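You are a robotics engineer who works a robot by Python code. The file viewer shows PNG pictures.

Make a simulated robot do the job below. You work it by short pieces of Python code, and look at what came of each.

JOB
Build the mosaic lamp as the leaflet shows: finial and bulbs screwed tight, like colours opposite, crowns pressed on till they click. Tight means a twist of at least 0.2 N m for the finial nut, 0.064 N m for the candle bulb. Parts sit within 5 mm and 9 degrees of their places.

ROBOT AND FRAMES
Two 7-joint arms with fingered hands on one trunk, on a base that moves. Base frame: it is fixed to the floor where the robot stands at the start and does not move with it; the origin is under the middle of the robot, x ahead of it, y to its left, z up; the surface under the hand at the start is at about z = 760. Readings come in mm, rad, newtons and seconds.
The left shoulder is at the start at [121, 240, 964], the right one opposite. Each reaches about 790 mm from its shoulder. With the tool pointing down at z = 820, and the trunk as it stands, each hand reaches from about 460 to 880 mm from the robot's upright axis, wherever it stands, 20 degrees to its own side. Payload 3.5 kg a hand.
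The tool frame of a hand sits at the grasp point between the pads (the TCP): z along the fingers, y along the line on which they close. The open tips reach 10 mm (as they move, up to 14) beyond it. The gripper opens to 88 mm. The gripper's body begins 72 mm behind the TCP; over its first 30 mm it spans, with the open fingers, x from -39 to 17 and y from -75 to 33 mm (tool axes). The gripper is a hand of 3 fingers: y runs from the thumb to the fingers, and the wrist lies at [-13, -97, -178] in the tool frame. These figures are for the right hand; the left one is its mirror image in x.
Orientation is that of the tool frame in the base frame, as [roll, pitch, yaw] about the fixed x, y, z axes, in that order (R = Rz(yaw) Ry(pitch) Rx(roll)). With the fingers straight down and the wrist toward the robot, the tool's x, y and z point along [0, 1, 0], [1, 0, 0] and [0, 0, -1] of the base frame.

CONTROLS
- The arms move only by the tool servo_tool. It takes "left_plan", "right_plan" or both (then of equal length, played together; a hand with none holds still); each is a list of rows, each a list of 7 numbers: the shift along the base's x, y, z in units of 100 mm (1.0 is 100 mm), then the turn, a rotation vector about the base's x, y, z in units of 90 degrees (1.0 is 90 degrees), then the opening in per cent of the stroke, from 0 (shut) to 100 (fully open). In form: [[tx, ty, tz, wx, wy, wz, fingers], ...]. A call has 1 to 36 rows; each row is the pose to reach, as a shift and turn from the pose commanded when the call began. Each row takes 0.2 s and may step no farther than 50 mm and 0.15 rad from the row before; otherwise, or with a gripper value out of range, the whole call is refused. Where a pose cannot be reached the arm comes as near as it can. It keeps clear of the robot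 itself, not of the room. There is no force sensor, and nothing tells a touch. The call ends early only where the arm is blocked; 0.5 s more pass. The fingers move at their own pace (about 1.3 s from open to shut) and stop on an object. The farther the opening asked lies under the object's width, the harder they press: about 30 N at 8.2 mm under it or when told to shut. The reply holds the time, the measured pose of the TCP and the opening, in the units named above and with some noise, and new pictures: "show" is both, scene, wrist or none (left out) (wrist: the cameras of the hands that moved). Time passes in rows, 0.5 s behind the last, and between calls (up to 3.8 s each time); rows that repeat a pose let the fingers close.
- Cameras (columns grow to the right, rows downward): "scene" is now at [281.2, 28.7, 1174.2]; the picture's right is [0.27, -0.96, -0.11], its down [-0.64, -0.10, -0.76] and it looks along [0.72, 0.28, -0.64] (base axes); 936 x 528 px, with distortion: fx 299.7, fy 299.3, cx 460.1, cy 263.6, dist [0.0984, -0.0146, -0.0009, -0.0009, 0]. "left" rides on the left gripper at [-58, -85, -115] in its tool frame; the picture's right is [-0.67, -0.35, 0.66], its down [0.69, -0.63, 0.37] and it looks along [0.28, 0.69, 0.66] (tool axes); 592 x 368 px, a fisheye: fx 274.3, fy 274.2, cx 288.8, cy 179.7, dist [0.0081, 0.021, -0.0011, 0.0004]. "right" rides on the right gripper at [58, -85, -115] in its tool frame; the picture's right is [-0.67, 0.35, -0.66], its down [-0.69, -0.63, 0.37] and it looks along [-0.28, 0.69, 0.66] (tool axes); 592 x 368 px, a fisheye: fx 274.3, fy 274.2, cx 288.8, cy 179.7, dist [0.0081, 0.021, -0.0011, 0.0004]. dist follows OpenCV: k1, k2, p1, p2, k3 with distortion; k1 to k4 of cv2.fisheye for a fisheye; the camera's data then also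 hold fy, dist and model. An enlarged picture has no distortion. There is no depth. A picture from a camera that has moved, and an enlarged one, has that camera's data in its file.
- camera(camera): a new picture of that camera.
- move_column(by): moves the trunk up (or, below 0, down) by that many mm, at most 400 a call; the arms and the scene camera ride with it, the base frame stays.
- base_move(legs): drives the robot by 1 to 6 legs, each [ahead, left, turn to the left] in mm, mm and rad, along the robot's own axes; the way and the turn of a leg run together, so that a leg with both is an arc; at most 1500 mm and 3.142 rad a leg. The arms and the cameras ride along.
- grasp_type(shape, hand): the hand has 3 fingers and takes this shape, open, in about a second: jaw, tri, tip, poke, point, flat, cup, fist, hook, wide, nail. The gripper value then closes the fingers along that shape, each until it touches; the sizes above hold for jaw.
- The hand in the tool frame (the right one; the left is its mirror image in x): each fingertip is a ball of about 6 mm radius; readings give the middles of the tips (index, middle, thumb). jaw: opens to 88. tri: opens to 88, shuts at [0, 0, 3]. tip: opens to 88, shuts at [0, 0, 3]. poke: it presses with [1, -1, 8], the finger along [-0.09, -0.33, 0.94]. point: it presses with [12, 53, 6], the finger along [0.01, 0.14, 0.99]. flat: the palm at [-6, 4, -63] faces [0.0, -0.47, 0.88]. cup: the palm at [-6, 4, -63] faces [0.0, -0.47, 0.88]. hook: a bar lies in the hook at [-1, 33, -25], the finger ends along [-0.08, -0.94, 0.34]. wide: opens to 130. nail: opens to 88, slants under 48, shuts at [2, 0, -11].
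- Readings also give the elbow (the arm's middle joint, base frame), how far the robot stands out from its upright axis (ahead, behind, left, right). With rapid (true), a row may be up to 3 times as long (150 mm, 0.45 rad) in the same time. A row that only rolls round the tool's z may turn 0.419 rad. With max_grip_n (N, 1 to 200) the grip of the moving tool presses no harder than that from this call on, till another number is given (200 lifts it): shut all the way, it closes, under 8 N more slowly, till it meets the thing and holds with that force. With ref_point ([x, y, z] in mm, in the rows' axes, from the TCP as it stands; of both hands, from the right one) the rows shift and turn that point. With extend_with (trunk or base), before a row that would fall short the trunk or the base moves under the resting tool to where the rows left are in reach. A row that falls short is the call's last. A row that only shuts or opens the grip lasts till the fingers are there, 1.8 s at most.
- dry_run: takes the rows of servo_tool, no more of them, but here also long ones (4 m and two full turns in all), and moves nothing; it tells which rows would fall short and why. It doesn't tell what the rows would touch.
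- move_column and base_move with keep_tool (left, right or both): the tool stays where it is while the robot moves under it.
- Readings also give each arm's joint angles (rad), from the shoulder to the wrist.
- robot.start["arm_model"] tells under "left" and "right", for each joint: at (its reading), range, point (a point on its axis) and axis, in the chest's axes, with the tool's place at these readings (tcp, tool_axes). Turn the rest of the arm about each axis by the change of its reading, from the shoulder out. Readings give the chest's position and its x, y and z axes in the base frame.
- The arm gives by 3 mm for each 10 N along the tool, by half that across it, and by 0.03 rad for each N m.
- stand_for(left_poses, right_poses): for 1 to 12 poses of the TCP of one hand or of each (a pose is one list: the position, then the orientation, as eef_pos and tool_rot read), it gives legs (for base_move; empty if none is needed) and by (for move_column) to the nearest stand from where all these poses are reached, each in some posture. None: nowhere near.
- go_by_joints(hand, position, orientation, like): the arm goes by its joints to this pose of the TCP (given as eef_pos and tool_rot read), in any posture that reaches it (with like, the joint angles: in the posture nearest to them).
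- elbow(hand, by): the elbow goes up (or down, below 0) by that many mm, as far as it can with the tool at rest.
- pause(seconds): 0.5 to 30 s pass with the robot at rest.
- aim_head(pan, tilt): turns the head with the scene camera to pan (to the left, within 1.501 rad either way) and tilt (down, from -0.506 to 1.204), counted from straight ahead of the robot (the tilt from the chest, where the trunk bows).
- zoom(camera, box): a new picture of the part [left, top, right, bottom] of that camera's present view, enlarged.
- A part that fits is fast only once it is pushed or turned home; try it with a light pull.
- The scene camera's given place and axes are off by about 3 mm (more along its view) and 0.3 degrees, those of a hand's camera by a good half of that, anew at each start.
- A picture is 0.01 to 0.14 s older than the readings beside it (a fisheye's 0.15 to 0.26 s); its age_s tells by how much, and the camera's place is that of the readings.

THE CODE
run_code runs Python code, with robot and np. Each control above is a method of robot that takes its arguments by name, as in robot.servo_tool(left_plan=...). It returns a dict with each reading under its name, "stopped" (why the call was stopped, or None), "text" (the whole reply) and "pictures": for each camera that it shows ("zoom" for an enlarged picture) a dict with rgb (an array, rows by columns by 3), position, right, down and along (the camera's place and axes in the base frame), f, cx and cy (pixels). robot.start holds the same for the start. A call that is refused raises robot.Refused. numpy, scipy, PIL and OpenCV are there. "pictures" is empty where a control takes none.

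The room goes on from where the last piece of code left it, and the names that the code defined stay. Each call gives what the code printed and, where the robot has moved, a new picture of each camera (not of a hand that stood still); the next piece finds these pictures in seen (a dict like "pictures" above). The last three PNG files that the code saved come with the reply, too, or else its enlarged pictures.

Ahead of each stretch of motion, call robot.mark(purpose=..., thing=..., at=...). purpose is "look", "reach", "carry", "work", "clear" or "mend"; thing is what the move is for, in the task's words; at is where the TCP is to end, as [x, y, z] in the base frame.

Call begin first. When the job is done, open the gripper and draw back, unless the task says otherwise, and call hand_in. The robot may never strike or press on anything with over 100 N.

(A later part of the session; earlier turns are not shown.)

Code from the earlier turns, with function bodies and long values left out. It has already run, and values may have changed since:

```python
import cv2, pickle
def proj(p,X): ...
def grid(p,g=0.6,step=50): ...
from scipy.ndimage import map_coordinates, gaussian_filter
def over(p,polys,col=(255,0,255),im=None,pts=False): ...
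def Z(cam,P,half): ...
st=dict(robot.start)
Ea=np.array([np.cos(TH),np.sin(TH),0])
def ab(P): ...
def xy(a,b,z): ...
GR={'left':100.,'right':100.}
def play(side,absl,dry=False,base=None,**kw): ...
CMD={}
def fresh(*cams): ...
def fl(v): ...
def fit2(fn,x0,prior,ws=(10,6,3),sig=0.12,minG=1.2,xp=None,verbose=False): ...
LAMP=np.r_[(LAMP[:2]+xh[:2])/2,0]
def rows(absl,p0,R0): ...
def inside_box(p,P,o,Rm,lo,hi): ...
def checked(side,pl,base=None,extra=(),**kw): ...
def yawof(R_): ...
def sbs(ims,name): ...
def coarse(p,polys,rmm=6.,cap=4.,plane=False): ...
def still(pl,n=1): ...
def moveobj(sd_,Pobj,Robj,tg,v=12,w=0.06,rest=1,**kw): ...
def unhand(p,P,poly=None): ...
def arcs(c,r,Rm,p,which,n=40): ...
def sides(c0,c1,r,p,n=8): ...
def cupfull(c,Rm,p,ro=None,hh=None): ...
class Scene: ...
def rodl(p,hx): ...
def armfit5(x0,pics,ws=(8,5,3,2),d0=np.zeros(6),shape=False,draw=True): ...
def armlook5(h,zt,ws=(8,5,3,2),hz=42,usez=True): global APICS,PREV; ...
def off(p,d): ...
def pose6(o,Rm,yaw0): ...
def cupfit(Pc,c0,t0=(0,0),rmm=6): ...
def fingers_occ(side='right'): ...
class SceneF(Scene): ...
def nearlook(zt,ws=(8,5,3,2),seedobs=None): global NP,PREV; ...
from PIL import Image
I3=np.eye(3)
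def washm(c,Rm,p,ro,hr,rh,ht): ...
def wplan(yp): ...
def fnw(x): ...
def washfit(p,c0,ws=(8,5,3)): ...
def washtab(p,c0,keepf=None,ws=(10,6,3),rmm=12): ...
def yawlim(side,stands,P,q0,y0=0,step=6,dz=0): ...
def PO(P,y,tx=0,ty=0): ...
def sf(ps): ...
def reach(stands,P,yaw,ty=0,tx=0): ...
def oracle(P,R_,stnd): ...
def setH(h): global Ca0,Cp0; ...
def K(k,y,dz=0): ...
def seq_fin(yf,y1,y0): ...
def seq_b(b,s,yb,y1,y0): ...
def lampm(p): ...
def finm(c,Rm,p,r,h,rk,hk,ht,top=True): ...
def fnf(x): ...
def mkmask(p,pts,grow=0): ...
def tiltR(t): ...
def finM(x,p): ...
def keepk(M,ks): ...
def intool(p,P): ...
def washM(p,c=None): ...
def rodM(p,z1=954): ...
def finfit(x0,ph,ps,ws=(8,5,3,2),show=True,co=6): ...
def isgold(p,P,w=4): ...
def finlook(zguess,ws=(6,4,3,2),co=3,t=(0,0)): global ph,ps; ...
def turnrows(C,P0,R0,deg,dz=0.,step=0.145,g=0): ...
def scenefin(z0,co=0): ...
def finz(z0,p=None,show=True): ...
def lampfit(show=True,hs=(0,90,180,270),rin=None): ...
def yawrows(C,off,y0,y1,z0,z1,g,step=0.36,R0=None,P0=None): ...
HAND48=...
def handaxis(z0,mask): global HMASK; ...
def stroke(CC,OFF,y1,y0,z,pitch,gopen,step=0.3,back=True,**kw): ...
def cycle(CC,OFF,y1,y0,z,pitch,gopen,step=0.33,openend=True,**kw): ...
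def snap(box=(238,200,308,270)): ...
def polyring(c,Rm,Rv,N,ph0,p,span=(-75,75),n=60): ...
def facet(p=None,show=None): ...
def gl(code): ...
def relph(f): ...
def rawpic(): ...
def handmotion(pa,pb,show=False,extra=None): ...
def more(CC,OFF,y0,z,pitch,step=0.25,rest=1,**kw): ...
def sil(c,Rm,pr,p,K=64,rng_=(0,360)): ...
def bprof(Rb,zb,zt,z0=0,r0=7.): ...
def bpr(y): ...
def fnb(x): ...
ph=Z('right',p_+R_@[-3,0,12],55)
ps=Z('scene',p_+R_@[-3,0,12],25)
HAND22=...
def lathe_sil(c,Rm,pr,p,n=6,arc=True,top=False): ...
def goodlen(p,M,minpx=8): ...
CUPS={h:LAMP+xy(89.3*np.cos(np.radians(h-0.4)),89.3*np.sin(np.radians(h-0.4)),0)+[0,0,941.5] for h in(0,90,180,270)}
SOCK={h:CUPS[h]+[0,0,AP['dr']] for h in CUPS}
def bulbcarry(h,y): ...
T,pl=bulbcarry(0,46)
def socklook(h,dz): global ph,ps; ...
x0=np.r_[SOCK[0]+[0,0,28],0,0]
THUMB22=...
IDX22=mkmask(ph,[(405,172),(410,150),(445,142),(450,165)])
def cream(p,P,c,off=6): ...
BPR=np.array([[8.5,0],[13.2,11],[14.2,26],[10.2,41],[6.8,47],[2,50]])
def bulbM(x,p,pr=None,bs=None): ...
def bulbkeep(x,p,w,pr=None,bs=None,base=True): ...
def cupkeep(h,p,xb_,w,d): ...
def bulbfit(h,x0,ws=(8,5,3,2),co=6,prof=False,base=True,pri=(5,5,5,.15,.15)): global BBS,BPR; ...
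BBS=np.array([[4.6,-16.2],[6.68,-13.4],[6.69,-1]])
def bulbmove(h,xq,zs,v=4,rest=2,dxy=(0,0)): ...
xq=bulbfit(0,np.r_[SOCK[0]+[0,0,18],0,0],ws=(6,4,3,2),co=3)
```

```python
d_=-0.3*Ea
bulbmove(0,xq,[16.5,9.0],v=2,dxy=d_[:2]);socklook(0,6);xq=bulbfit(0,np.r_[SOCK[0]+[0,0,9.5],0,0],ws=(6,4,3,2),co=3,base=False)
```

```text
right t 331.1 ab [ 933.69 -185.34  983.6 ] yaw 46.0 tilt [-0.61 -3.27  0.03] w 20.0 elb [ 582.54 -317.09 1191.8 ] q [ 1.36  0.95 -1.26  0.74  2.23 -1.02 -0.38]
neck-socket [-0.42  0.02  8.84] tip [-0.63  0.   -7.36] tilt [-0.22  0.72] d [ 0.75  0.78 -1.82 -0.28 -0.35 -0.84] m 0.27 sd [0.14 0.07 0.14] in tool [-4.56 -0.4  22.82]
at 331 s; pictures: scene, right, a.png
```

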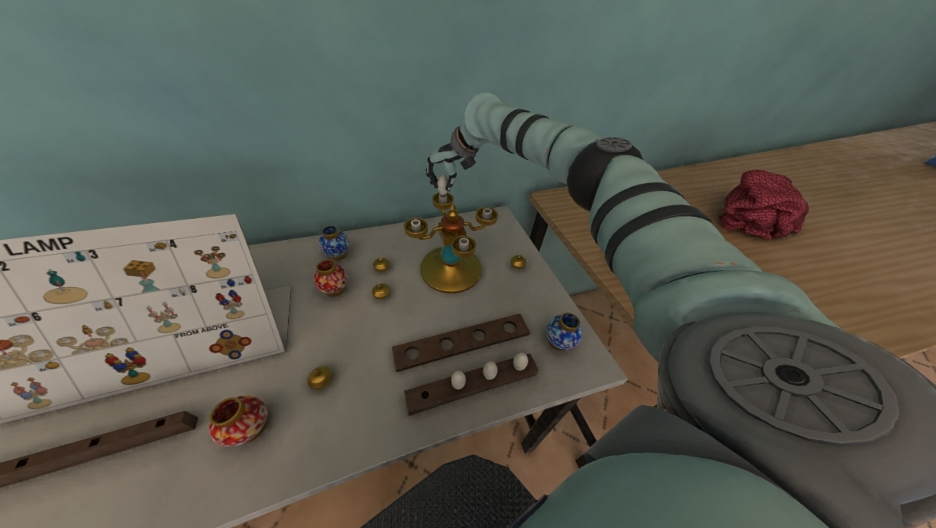

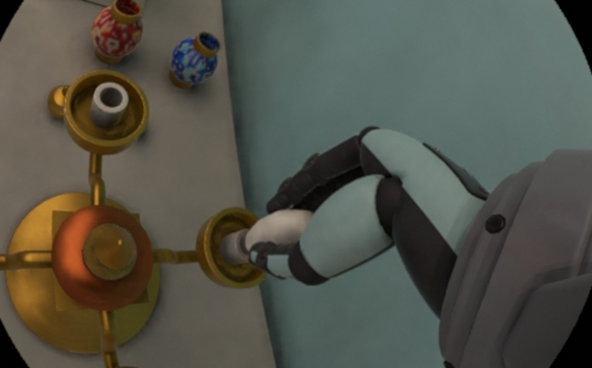

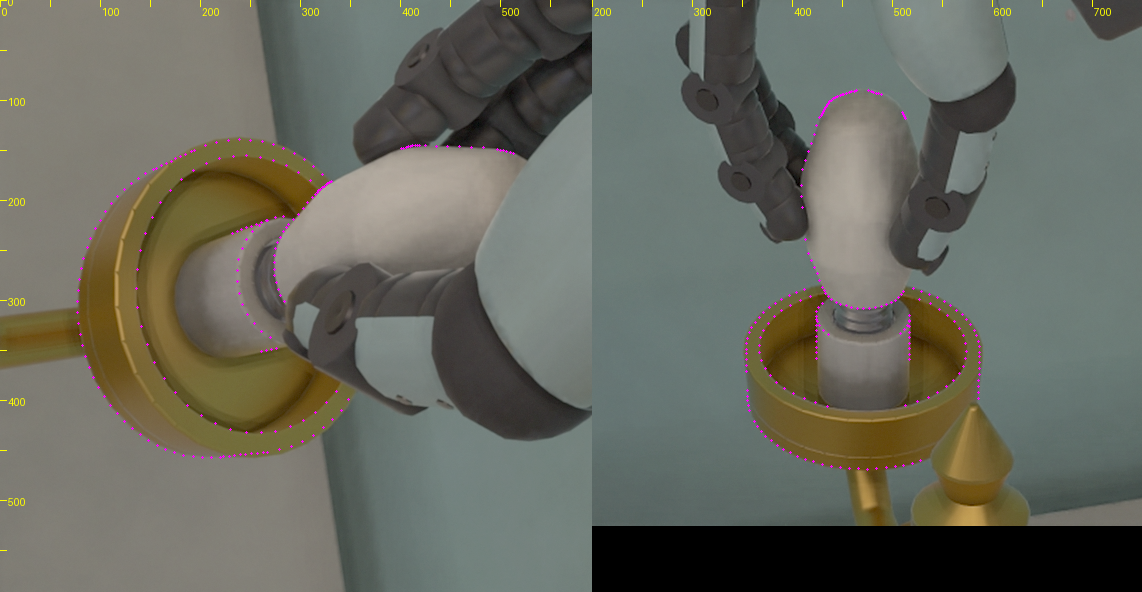

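```python
moveobj('right',xq[:3],I3,[(np.r_[xq[:2],SOCK[0][2]+5.0],I3,dict(v=2))],rest=2)
socklook(0,6);xq=bulbfit(0,np.r_[SOCK[0]+[0,0,6.5],0,0],ws=(6,4,3,2),co=3,base=False)
print(st['right joints allow a turn about the tool\'s z of'],ab(CMD['right'][0]))
```

```text
right t 332.4 ab [ 932.61 -184.26  982.8 ] yaw 45.9 tilt [-0.61 -3.38  0.04] w 20.0 elb [ 584.44 -314.26 1192.2 ] q [ 1.36  0.94 -1.25  0.72  2.23 -1.02 -0.39]
neck-socket [-0.31  0.08  8.77] tip [-0.55  0.07 -7.43] tilt [-0.24  0.82] d [ 1.21 -0.02 -0.53 -0.   -0.44 -0.86] m 0.28 sd [0.15 0.08 0.14] in tool [-4.89 -0.31 21.64]
[1.92, -0.175] [ 933.79 -187.36  978.36]
at 332 s; pictures: scene, a.png
```

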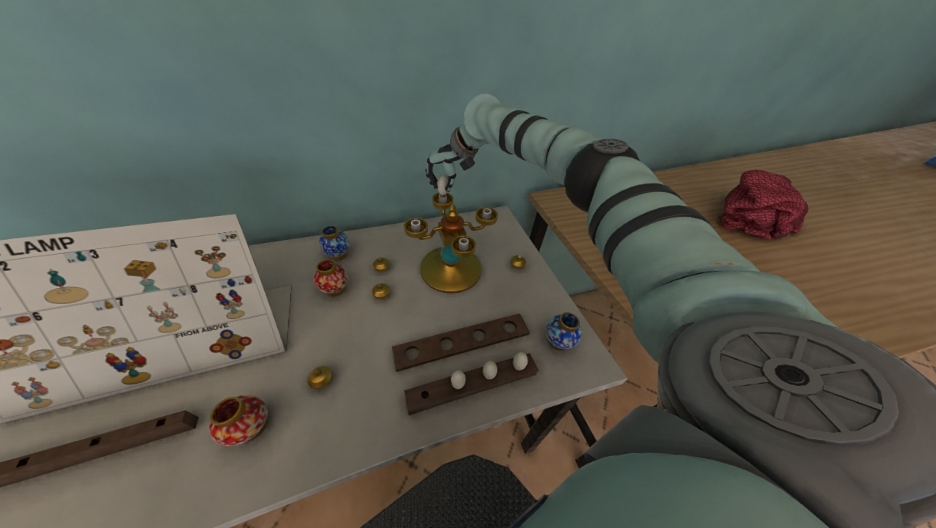

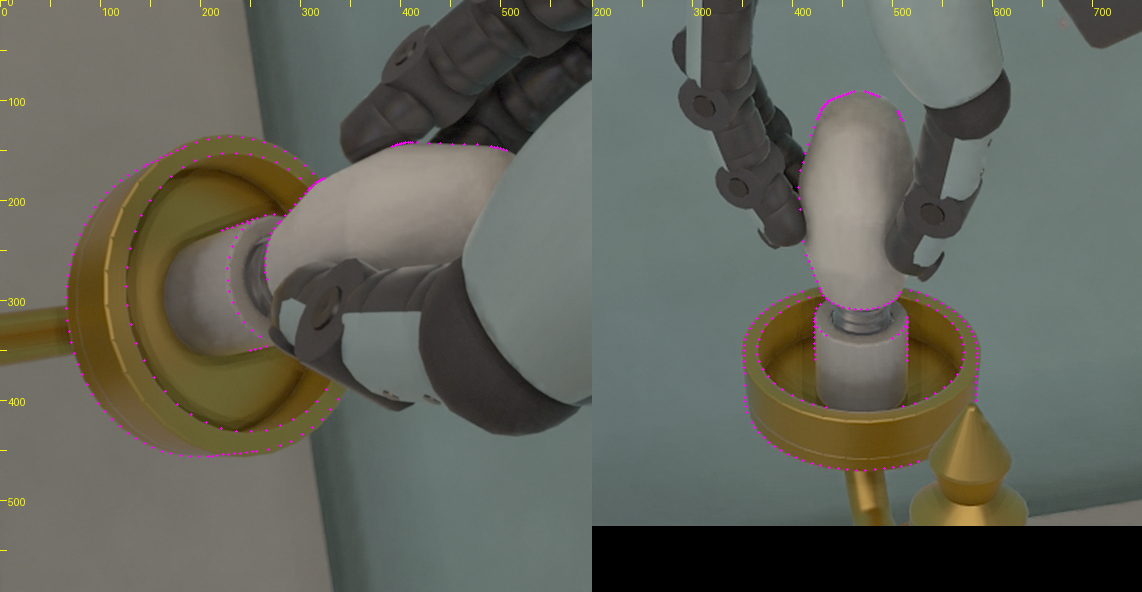

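```python
def bulbz(h,z0,show=True):
    "height of the bulb's neck over its socket, from the scene picture"
    fresh('scene');p=Z('scene',SOCK[h]+[0,0,14],22);xb_=np.r_[SOCK[h]+[0,0,z0],0,0]
    d=-coarse(p,keepk(cupfull(CUPS[h],I3,p),cupkeep(h,p,xb_,6,np.zeros(3))),4);x=np.r_[xb_,d];xp=np.r_[xb_,0,0,0]
    for w in(8,5,3,2):
        kk=bulbkeep(np.r_[x[:3]-x[5:8],x[3:5]],p,w,base=False)+cupkeep(h,p,x,w,x[5:8])
        fn=lambda x:[(p,l_-x[5:8]) for l_ in keepk(bulbM(x,p)+cupfull(CUPS[h],I3,p),kk)]
        x,m,sd=fit2(fn,x,[.15,.15,4,.01,.01,1,1,1],ws=(w,),minG=0.4,xp=xp)
    if show: over(p,[l_ for _,l_ in fn(x)],pts=True).save('a.png')
    print('neck %.2f'%(x[2]-SOCK[h][2]),'off',ab(x[:3]-SOCK[h])[:2],'tilt',np.degrees(x[3:5]),'d',x[5:],'m %.2f'%m);return x[2]-SOCK[h][2]
P0,R0=CMD['right'];C=P0+R0@intool(ph,xq[:3]-xq[5:8]);print(ab(C-SOCK[0]))
robot.mark(purpose='work',thing='bulb',at=fl(P0))
pl=turnrows(C,P0,R0,-104,dz=0.3,step=0.145);pl+=[pl[-1],(*pl[-1][:2],52),(*pl[-1][:2],52)]
checked('right',pl);zb=bulbz(0,8)
```

```text
[-0.77 -2.45  6.53]
Traceback (most recent call last):
  File "code203", line 14, in <module>
    checked('right',pl);zb=bulbz(0,8)
    ~~~~~~~^^^^^^^^^^^^
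  File "code90", line 5, in checked
    if not t.startswith('every'): raise RuntimeError(t+' [%d rows]'%len(sub))
                                  ^^^^^^^^^^^^^^^^^^^^^^^^^^^^^^^^^^^^^^^^^^^
RuntimeError: right hand would fall short: row 14, 15, 16, 17 (row 14: the arm is stretched; short by 3.0 mm and 0.087 rad; the last pose is in reach with the trunk moved by -150.0 mm; with extend_with the robot looks for a place from which the rows are in reach) [17 rows]
at 332 s; pictures: scene
```

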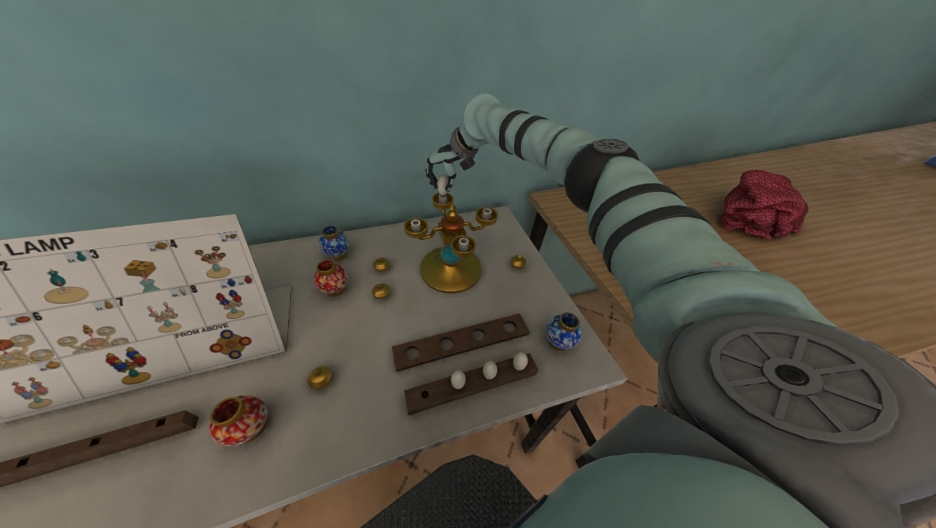

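```python
pl=turnrows(C,P0,R0,-92,dz=0.3,step=0.145);pl+=[pl[-1],(*pl[-1][:2],50),(*pl[-1][:2],50)]
checked('right',pl);zb=bulbz(0,8)
def bulbaxis(h,z0,show=True):
    "where the bulb's axis lies in the tool frame, by the hand camera (hand open)"
    fresh('right');p=Z('right',SOCK[h]+[0,0,10],72);xb_=np.r_[SOCK[h]+[0,0,z0],0,0]
    def ck(d,w):
        kk=cupkeep(h,p,xb_,w,d);return [k&unhand(p,l_-d,HAND48) for k,l_ in zip(kk,cupfull(CUPS[h],I3,p))]
    d=-coarse(p,keepk(cupfull(CUPS[h],I3,p),ck(np.zeros(3),6)),5);x=np.r_[z0,d]
    for w in(8,5,3):
        X=np.r_[SOCK[h]+[0,0,x[0]]-x[1:],0,0];kb=[k&unhand(p,l_,HAND48) for k,l_ in zip(bulbkeep(X,p,w,base=False),bulbM(X,p))];kk=kb+ck(x[1:],w)
        fn=lambda x:[(p,l_-x[1:]) for l_ in keepk(bulbM(np.r_[SOCK[h]+[0,0,x[0]],0,0],p)+cupfull(CUPS[h],I3,p),kk)]
        x,m,sd=fit2(fn,x,[.5,2,2,2],ws=(w,),minG=0.4,xp=np.r_[z0,0,0,-1.5])
    it=intool(p,SOCK[h]+[0,0,x[0]]-x[1:]);Cc=CMD['right'][0]+CMD['right'][1]@it
    print('neck in tool',it,'neck %.2f'%x[0],'commanded-frame axis',ab(Cc-SOCK[h]-[0,0,x[0]]),'m %.2f'%m)
    if show: over(p,[l_ for _,l_ in fn(x)],pts=True).save('b.png')
    return Cc
Cc=bulbaxis(0,zb)
```

```text
right t 337.3 ab [ 941.57 -184.62  979.7 ] yaw -45.7 tilt [-0.55 -2.98  0.03] w 43.1 elb [ 601.77 -210.36 1216.1 ] q [ 1.6   0.64 -1.81  0.57  1.79 -1.43  1.83]
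neck 7.88 off [-0.02  0.03] tilt [0.5 0.7] d [ 0.67 -0.21 -1.39] m 0.32
neck in tool [-6.    0.3  19.64] neck 7.41 commanded-frame axis [-1.09 -3.56  1.49] m 0.56
at 337 s; pictures: scene, right, a.png, b.png
```

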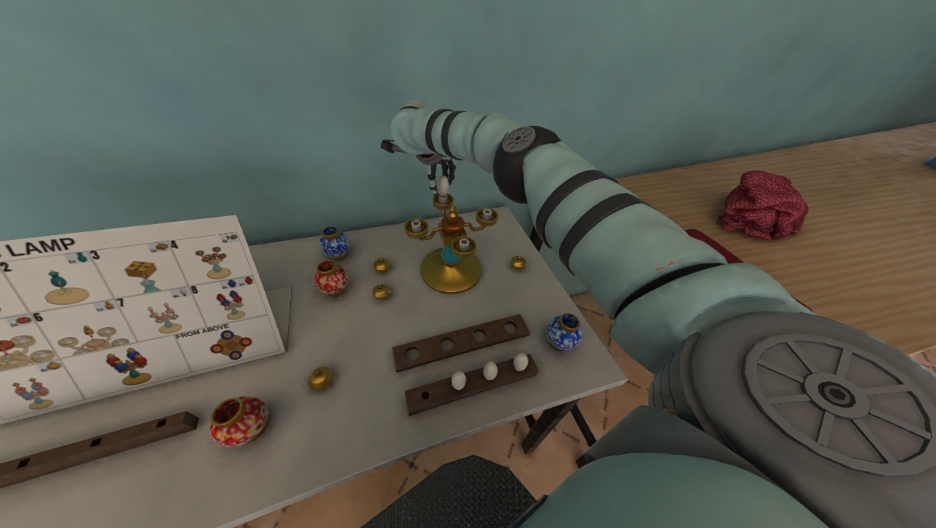

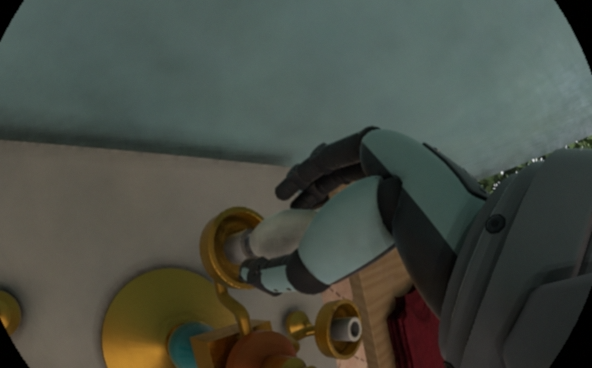

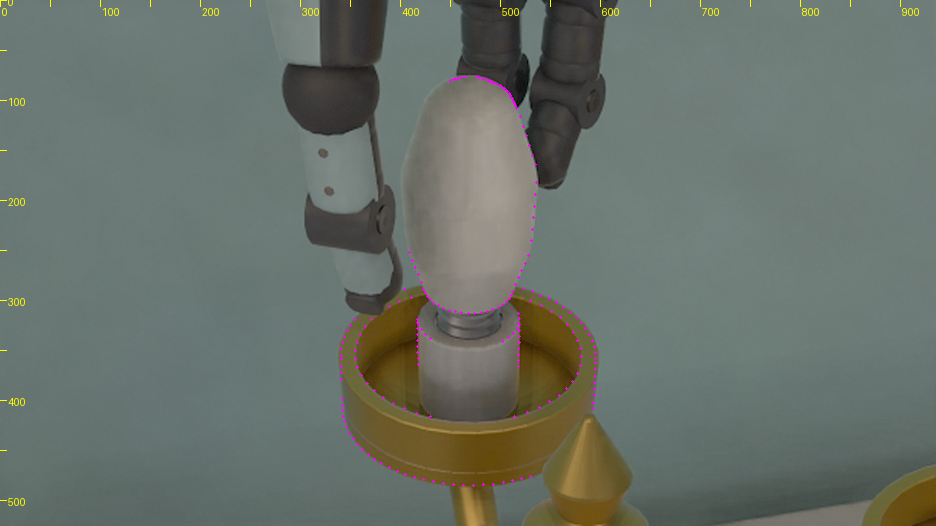

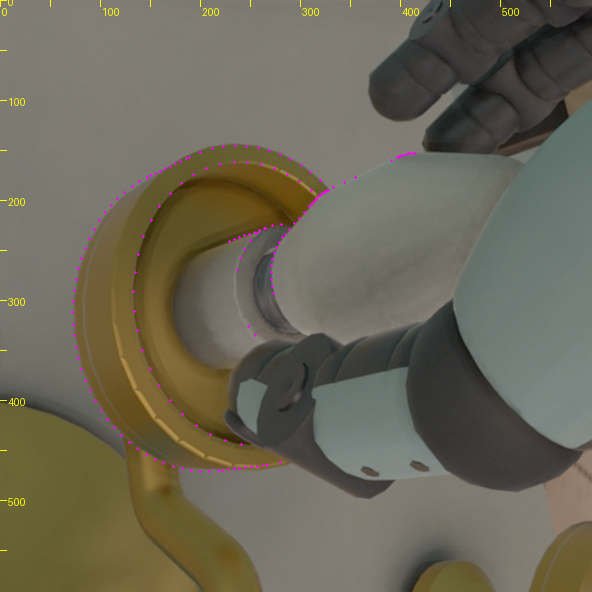

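```python
OFFB=np.array([-3.3,-0.3]);PB_=2.82
CB=SOCK[0]+xy(-0.9,-3.0,0)
def cycle(CC,OFF,y1,y0,z,pitch,gopen,step=0.33,openend=True,rest=0,**kw):
    "swing back open to y1, grip, turn to y0, open"
    P0,R0=CMD['right'];z2=z-pitch*(y1-y0)/360;yc=yawof(R0)
    pl=[(P0,R0,gopen)] if GR['right']<5 else []
    pl+=yawrows(CC,OFF,yc,y1,P0[2],z,gopen,step=0.38,P0=P0,R0=R0) if abs(yc-y1)>3 else [(P0,R0,gopen)]
    pl+=[(*pl[-1][:2],0)]+yawrows(CC,OFF,y1,y0,z,z2,0,step=step,P0=pl[-1][0],R0=pl[-1][1])
    if openend: pl+=[pl[-1],(*pl[-1][:2],gopen)]
    checked('right',still(pl,rest) if rest else pl,**kw);return z2
zof=lambda h,zb:SOCK[h][2]+zb+1.5+22
for y1,y0 in((50,-58),(48,-55),(46,-52)):
    pl=yawrows(CB,OFFB,-46,y1,CMD['right'][0][2],zof(0,zb),48,step=.38,P0=CMD['right'][0],R0=CMD['right'][1])+yawrows(CB,OFFB,y1,y0,zof(0,2),zof(0,0),48,step=.33)
    t=robot.dry_run(right_plan=rows(pl,*CMD['right']))['text'].split('\n')[0];print(y1,y0,t[:100])
    if t.startswith('every'): break
for k in range(5):
    cycle(CB,OFFB,y1,y0,zof(0,zb),PB_,48);zb=bulbz(0,zb-PB_*(y1-y0)/360,show=(k==4))
    if st['stopped']: break
```

```text
50 -58 every row is in reach
right t 342.9 ab [ 940.72 -188.23  983.  ] yaw -58.1 tilt [-0.03 -0.17  0.  ] w 40.1 elb [ 600.66 -179.37 1204.2 ] q [ 1.59  0.53 -1.87  0.35  1.93 -1.52  1.94]
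neck 7.05 off [-0.03  0.04] tilt [0.43 0.99] d [ 0.76 -0.04 -1.6 ] m 0.35
right t 348.2 ab [ 940.45 -188.47  982.6 ] yaw -58.1 tilt [ 0.26 -0.17 -0.  ] w 42.0 elb [ 599.88 -184.43 1202.1 ] q [ 1.62  0.55 -1.93  0.39  1.99 -1.51  1.95]
neck 6.27 off [-0.03  0.01] tilt [0.47 0.95] d [ 0.73 -0.04 -1.47] m 0.29
right t 353.6 ab [ 940.7  -188.74  981.8 ] yaw -58.1 tilt [-0.03 -0.11  0.  ] w 41.1 elb [ 599.88 -184.43 1202.1 ] q [ 1.62  0.55 -1.97  0.39  2.01 -1.5   1.96]
neck 5.35 off [-0.02  0.04] tilt [0.47 1.07] d [ 0.66  0.1  -1.47] m 0.28
right t 358.8 ab [ 940.42 -187.33  979.7 ] yaw -57.9 tilt [ 0.15 -0.11 -0.  ] w 40.9 elb [ 600.98 -183.66 1204.9 ] q [ 1.64  0.53 -2.08  0.38  2.11 -1.47  1.94]
neck 4.56 off [-0.02  0.05] tilt [0.42 1.09] d [ 0.82  0.26 -1.59] m 0.34
right t 364.3 ab [ 941.55 -187.29  978.5 ] yaw -58.0 tilt [ 0.15 -0.23 -0.  ] w 41.3 elb [ 601.02 -177.4  1203.3 ] q [ 1.62  0.53 -2.03  0.37  2.07 -1.48  1.94]
neck 3.74 off [-0.01  0.05] tilt [0.51 0.86] d [ 0.69  0.28 -1.51] m 0.31
at 364 s; pictures: scene, right, a.png
```

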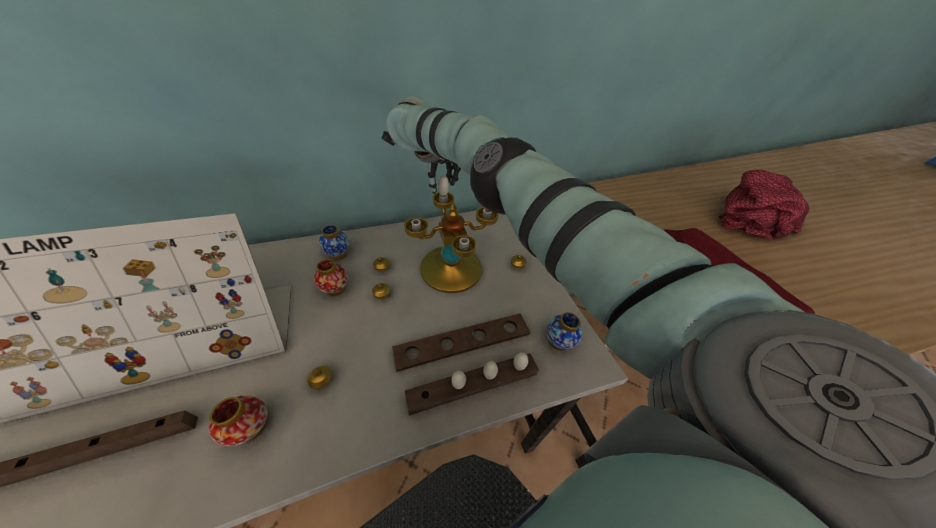

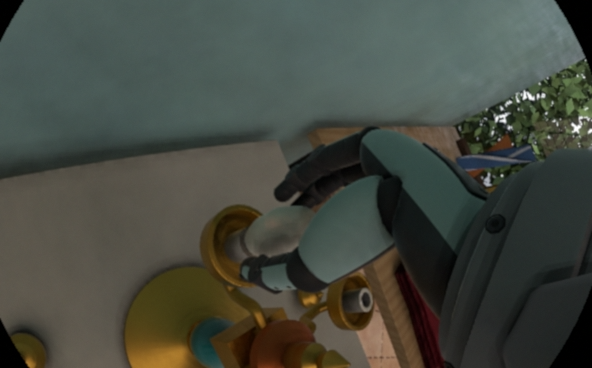

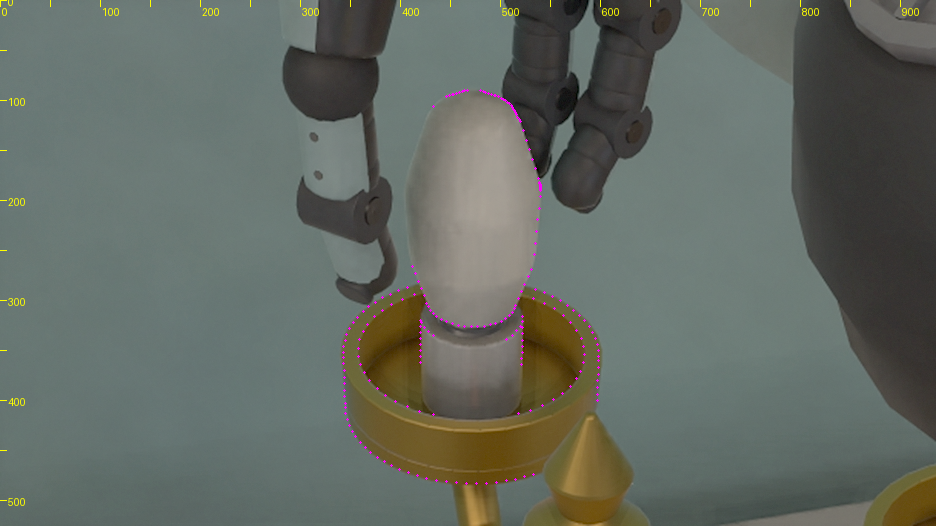

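```python
def tighten(h,CB,zb,y1,y0,seg=54,maxn=10,gopen=48,tol=0.45):
    "turn on in segments until the bulb stops sinking"
    for k in range(maxn):
        yc=yawof(CMD['right'][1])
        if GR['right']>5 or yc<y0+8: ya=y1;yb=max(y0,y1-seg);cycle(CB,OFFB,ya,yb,zof(h,zb),PB_,gopen,openend=False,step=0.28)
        else: ya=yc;yb=max(y0,yc-seg);more(CB,OFFB,yb,CMD['right'][0][2],PB_,step=0.28,rest=0)
        ex=PB_*(ya-yb)/360;z2=bulbz(h,zb-ex,show=True);print('   sank %.2f of %.2f'%(zb-z2,ex),st['right_fingertips']);dz=zb-z2;zb=z2
        if dz<tol*ex or st['stopped']: break
    return zb
zb=tighten(0,CB,zb,50,-58,maxn=8)
```

```text
right t 368.2 ab [ 938.49 -186.78  977.4 ] yaw -4.0 tilt [0.15 0.17 0.  ] w 20.1 elb [ 587.46 -300.17 1252.2 ] q [ 1.65  0.96 -1.91  1.01  1.74 -0.81  1.1 ]
neck 3.44 off [-0.03 -0.01] tilt [-0.16  0.17] d [ 0.58  0.44 -1.44] m 0.32
   sank 0.30 of 0.42 [[4.4, 16.4, 3.1], [-9.8, 16.3, 3.9], [0.9, -17.3, 2.9]]
right t 369.9 ab [ 940.42 -187.74  978.2 ] yaw -57.9 tilt [ 0.26 -0.17 -0.  ] w 20.1 elb [ 599.86 -181.03 1200.2 ] q [ 1.62  0.53 -2.02  0.36  2.06 -1.48  1.93]
neck 2.94 off [-0.01  0.05] tilt [0.38 0.88] d [ 0.62  0.3  -1.52] m 0.38
   sank 0.51 of 0.42 [[5.5, 15.1, 3.1], [-9.8, 16.3, 3.9], [0.9, -17.3, 2.9]]
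right t 375.0 ab [ 937.11 -186.96  976.6 ] yaw -3.9 tilt [-0.26 -0.06  0.  ] w 20.7 elb [ 586.68 -299.99 1256.  ] q [ 1.67  0.96 -1.96  1.02  1.75 -0.78  1.11]
neck 2.64 off [-0.03 -0.01] tilt [-0.17  0.12] d [ 0.43  0.52 -1.4 ] m 0.35
   sank 0.30 of 0.42 [[4.9, 15.8, 3.3], [-9.3, 16.4, 2.4], [0.0, -17.5, 3.2]]
right t 376.5 ab [ 941.57 -188.53  978.2 ] yaw -58.2 tilt [ 0.32 -0.06 -0.  ] w 19.6 elb [ 602.11 -175.4  1198.8 ] q [ 1.61  0.51 -2.04  0.33  2.09 -1.48  1.92]
neck 2.10 off [-0.02  0.03] tilt [0.39 0.93] d [ 0.62  0.49 -1.6 ] m 0.27
   sank 0.54 of 0.42 [[4.9, 15.0, 2.8], [-9.3, 16.4, 2.4], [1.3, -18.0, 2.7]]
right t 382.1 ab [ 938.31 -186.22  976.5 ] yaw -4.0 tilt [ 0.32 -0.29 -0.  ] w 19.5 elb [ 588.53 -296.93 1257.6 ] q [ 1.65  0.95 -1.93  1.    1.75 -0.8   1.09]
neck 1.85 off [-0.02  0.01] tilt [-0.14  0.19] d [ 0.46  0.6  -1.5 ] m 0.35
   sank 0.24 of 0.42 [[5.9, 15.6, 2.9], [-9.9, 16.1, 3.5], [1.3, -18.6, 3.0]]
right t 384.4 ab [ 942.94 -187.1   977.1 ] yaw -58.2 tilt [-0.03 -0.46  0.  ] w 19.6 elb [ 598.3  -173.68 1196.7 ] q [ 1.62  0.5  -2.1   0.32  2.14 -1.48  1.91]
neck 1.30 off [-0.02  0.04] tilt [0.43 0.92] d [ 0.5   0.43 -1.62] m 0.27
   sank 0.55 of 0.42 [[5.8, 14.1, 2.9], [-10.3, 16.1, 3.7], [-1.2, -18.1, 1.8]]
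right t 389.5 ab [ 938.93 -184.93  976.7 ] yaw -4.1 tilt [0.03 0.11 0.  ] w 20.8 elb [ 586.37 -296.94 1252.  ] q [ 1.64  0.96 -1.9   1.01  1.73 -0.81  1.1 ]
neck 1.02 off [-0.04 -0.01] tilt [-0.09  0.27] d [ 0.96  0.44 -1.78] m 0.27
   sank 0.28 of 0.42 [[4.5, 15.5, 2.7], [-9.3, 17.3, 2.3], [0.8, -18.4, 2.4]]
right t 390.9 ab [ 942.47 -186.48  976.1 ] yaw -58.4 tilt [ 0.03 -0.23 -0.  ] w 18.8 elb [ 600.77 -174.98 1195.7 ] q [ 1.61  0.51 -2.    0.32  2.06 -1.49  1.92]
neck 0.56 off [-0.01  0.02] tilt [0.36 0.81] d [ 0.42  0.36 -1.48] m 0.33
   sank 0.46 of 0.42 [[5.3, 14.2, 3.1], [-8.3, 17.0, 4.7], [-0.1, -17.6, 3.2]]
at 391 s; pictures: scene, right, a.png
```

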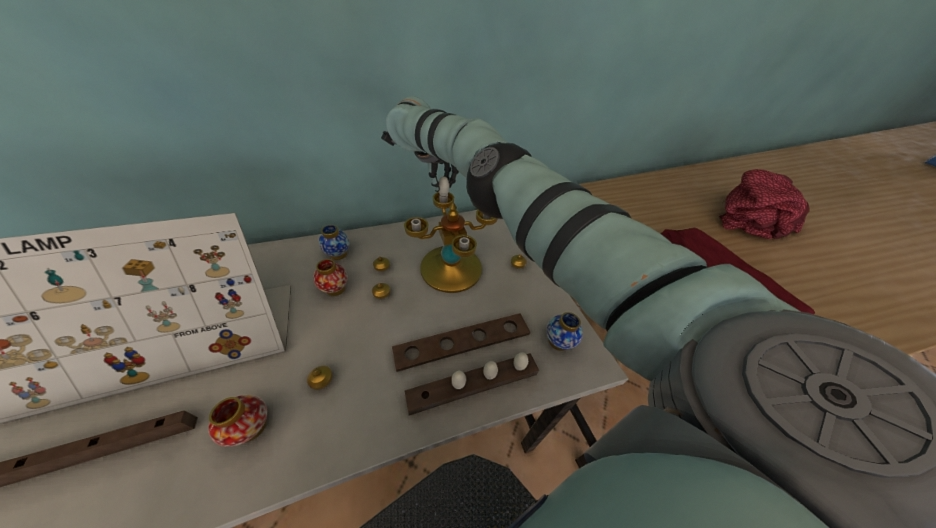

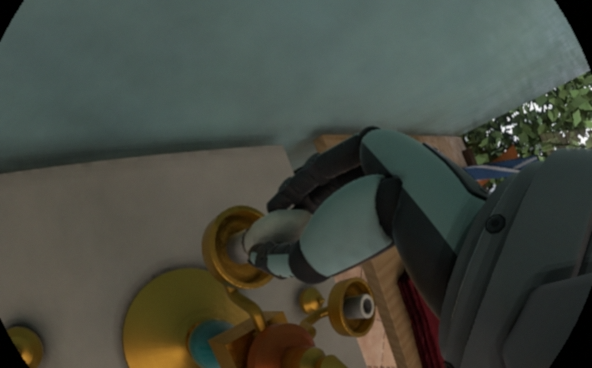

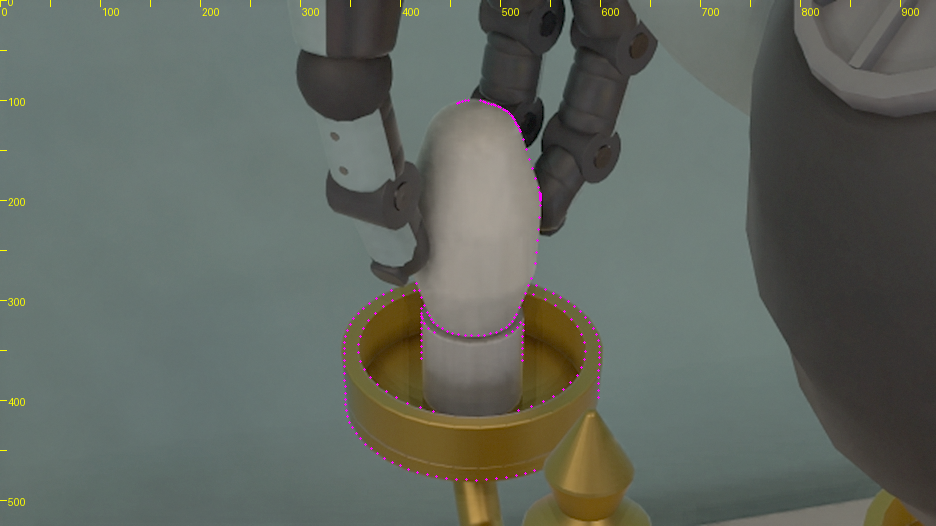

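```python
cycle(CB,OFFB,50,0,zof(0,zb),PB_*.5,48,openend=False,step=0.22,rest=2);z2=bulbz(0,zb-.2);print(st['right_fingertips'])
fresh('right');Image.fromarray(snap((225,195,315,285))['rgb']).save('b.png')
```

```text
right t 396.4 ab [ 938.09 -184.11  976.3 ] yaw 0.2 tilt [-0.03 -0.23  0.  ] w 20.9 elb [ 585.54 -301.77 1250.7 ] q [ 1.64  0.97 -1.91  1.01  1.77 -0.76  0.98]
neck 0.35 off [-0.03 -0.02] tilt [-0.22  0.43] d [ 0.4   0.75 -1.4 ] m 0.27
[[6.0, 13.6, 2.6], [-9.3, 17.5, 2.8], [-0.6, -18.2, 2.2]]
at 396 s; pictures: scene, right, a.png, b.png
```

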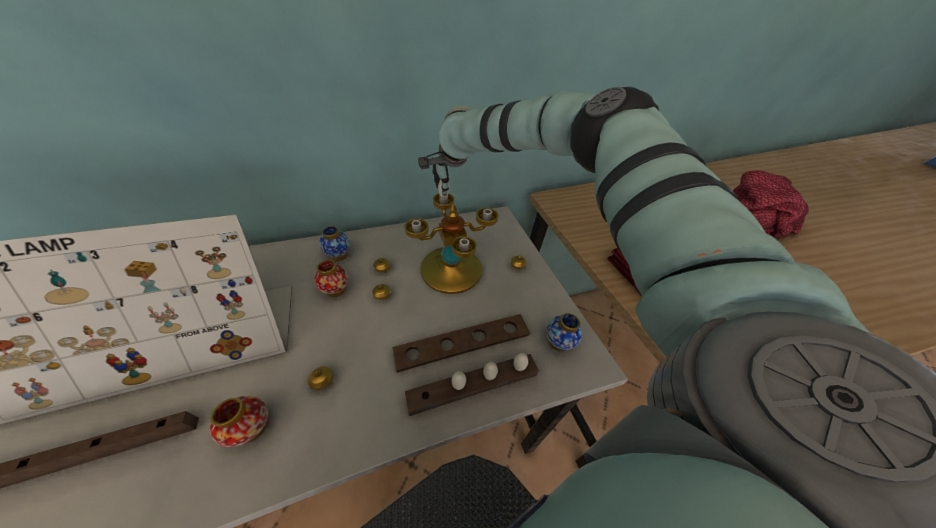

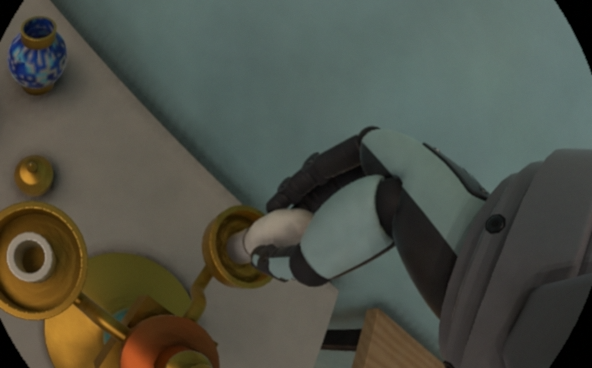

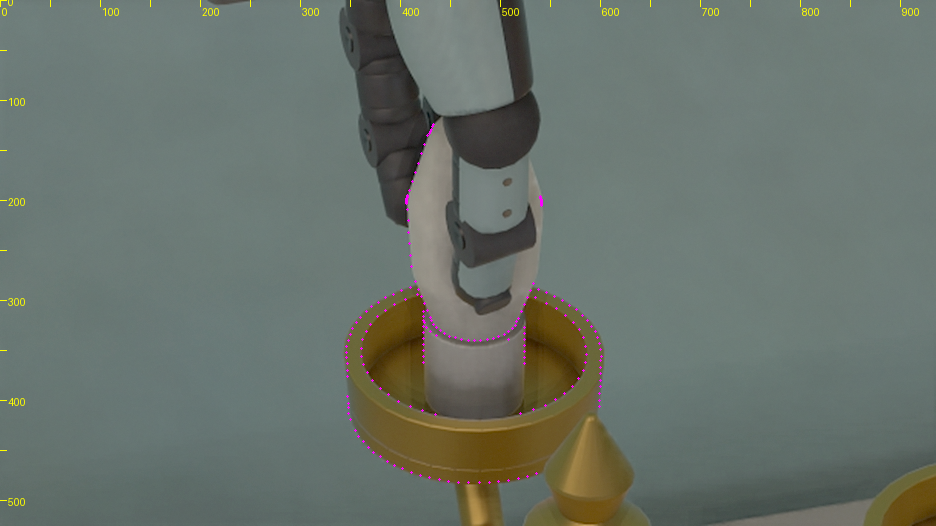

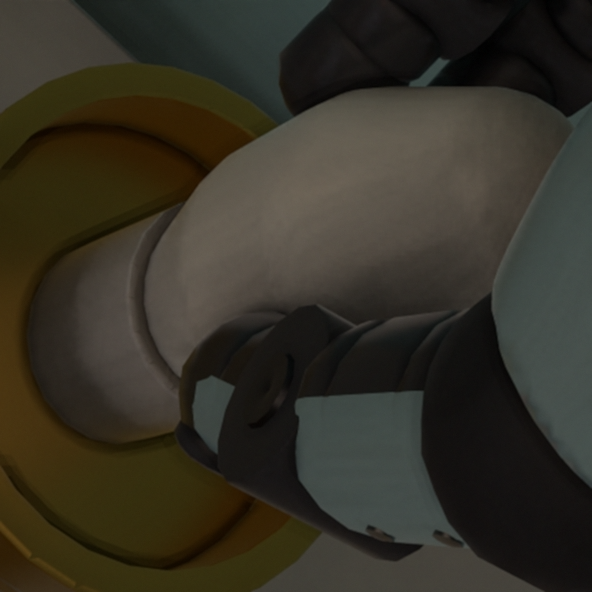

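```python
Sa=snap((225,195,315,285))
more(CB,OFFB,-50,CMD['right'][0][2],PB_*.5,step=0.2,rest=2);z3=bulbz(0,z2-.2);print(st['right_fingertips'])
Sb=snap((225,195,315,285))
def enh(p):
    g=p['rgb'].astype(float).mean(2);h_=gaussian_filter(g,1.5)-gaussian_filter(g,9);return Image.fromarray(np.clip(128+h_*50,0,255).astype(np.uint8)).convert('RGB')
sbs([enh(Sa),enh(Sb)],'b.png')
```

```text
right t 398.4 ab [ 945.19 -183.22  976.4 ] yaw -49.9 tilt [-0.03  0.11 -0.  ] w 18.0 elb [ 604.37 -206.76 1233.9 ] q [ 1.68  0.64 -2.08  0.62  2.   -1.33  1.91]
neck 0.07 off [-0.03  0.02] tilt [0.52 1.13] d [ 0.46  1.47 -1.77] m 0.33
[[4.5, 8.4, 2.2], [-9.3, 17.7, 4.9], [1.2, -12.8, 1.7]]
at 398 s; pictures: scene, right, a.png, b.png
```

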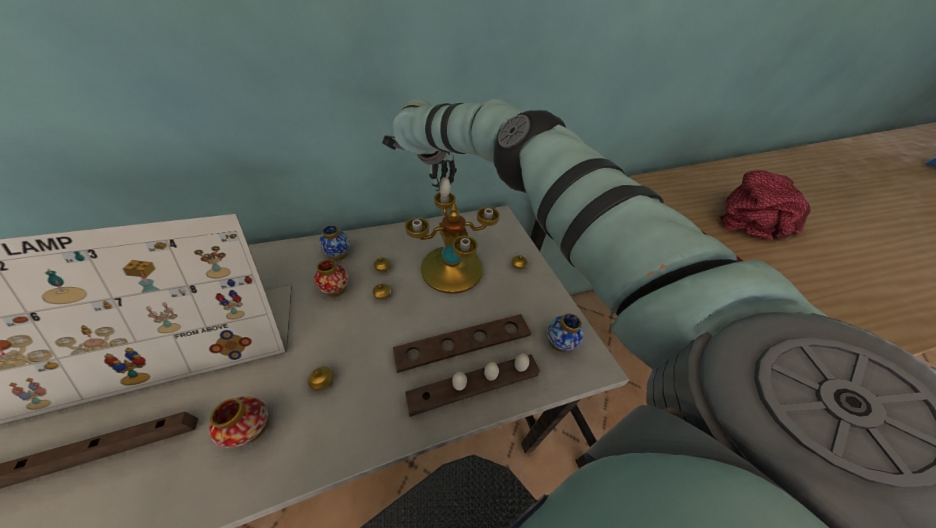

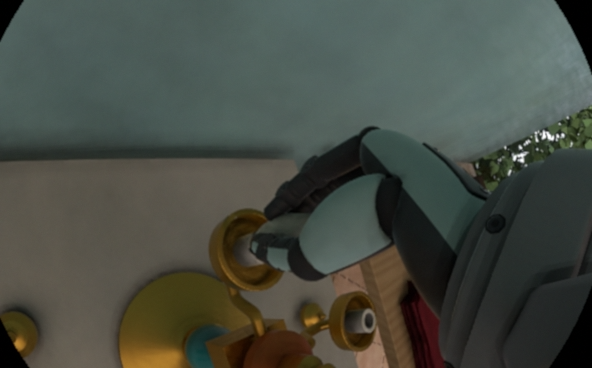

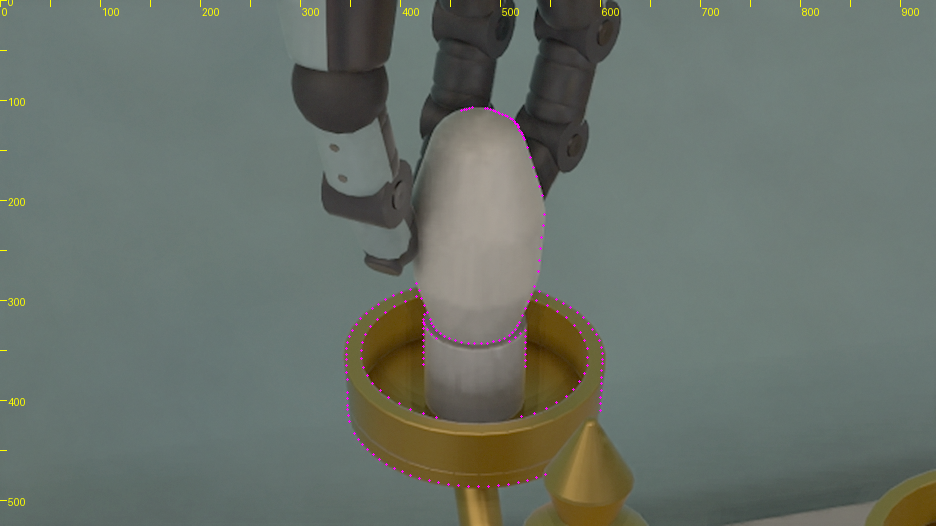

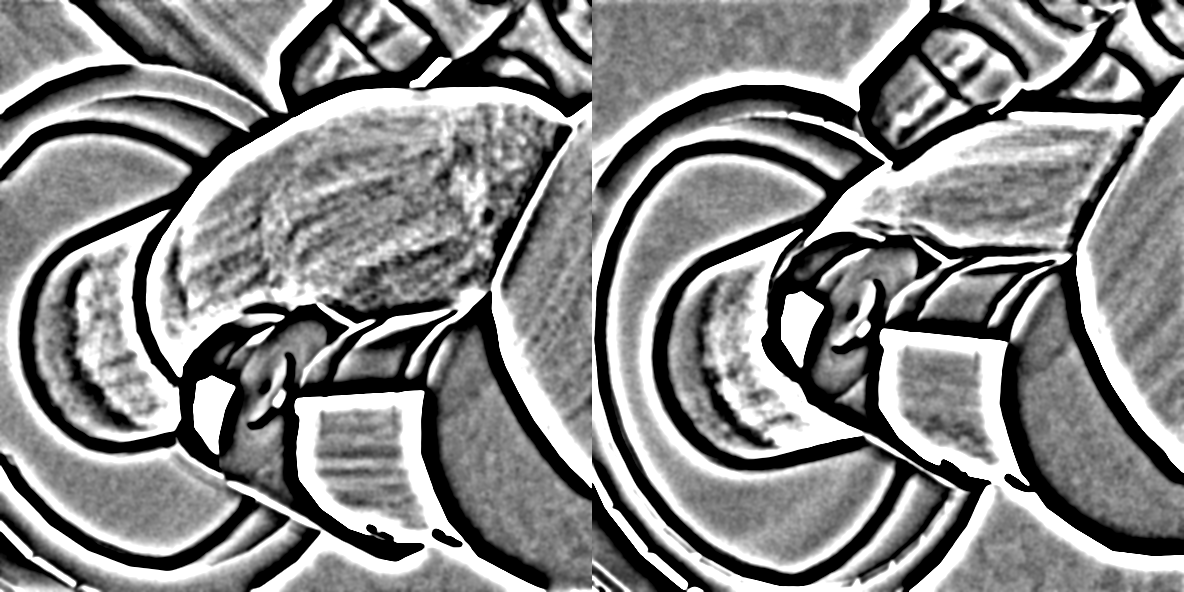

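```python
pa=rawpic();P0,R0=CMD['right'];robot.mark(purpose='clear',thing='bulb',at=fl(P0+[0,0,70]))
play('right',[(P0+R0@[2,0,0],R0,35),(P0+R0@[2,0,0],R0,54),(P0+R0@[2,0,0],R0,54),(P0+R0@[2,0,0],R0,54)],base=CMD['right']);pb=rawpic()
handmotion(pa,pb);handmotion(pa,pb,extra=True);zb=bulbz(0,0.1);print(st['right_fingertips'])
```

```text
right t 400.9 ab [ 941.05 -187.69  975.8 ] yaw -50.1 tilt [ 0.21 -0.17 -0.  ] w 47.4 elb [ 601.67 -208.18 1225.2 ] q [ 1.67  0.63 -2.07  0.59  2.   -1.34  1.89]
hand moved [-2.86 -2.24 -0.23] turned deg [-0.24  0.14 -0.14] rms 8.23 131 -> twist 0.08 Nm
hand moved [-2.79 -2.36 -0.32] turned deg [-0.17  0.26 -0.14] rms 4.64 473 -> twist 0.08 Nm
neck 0.22 off [-0.01  0.05] tilt [0.43 1.06] d [ 0.28  1.61 -1.44] m 0.32
[[5.0, 30.4, 2.8], [-8.8, 29.2, 3.1], [-0.1, -30.2, 2.1]]
at 401 s; pictures: scene, right, a.png
```

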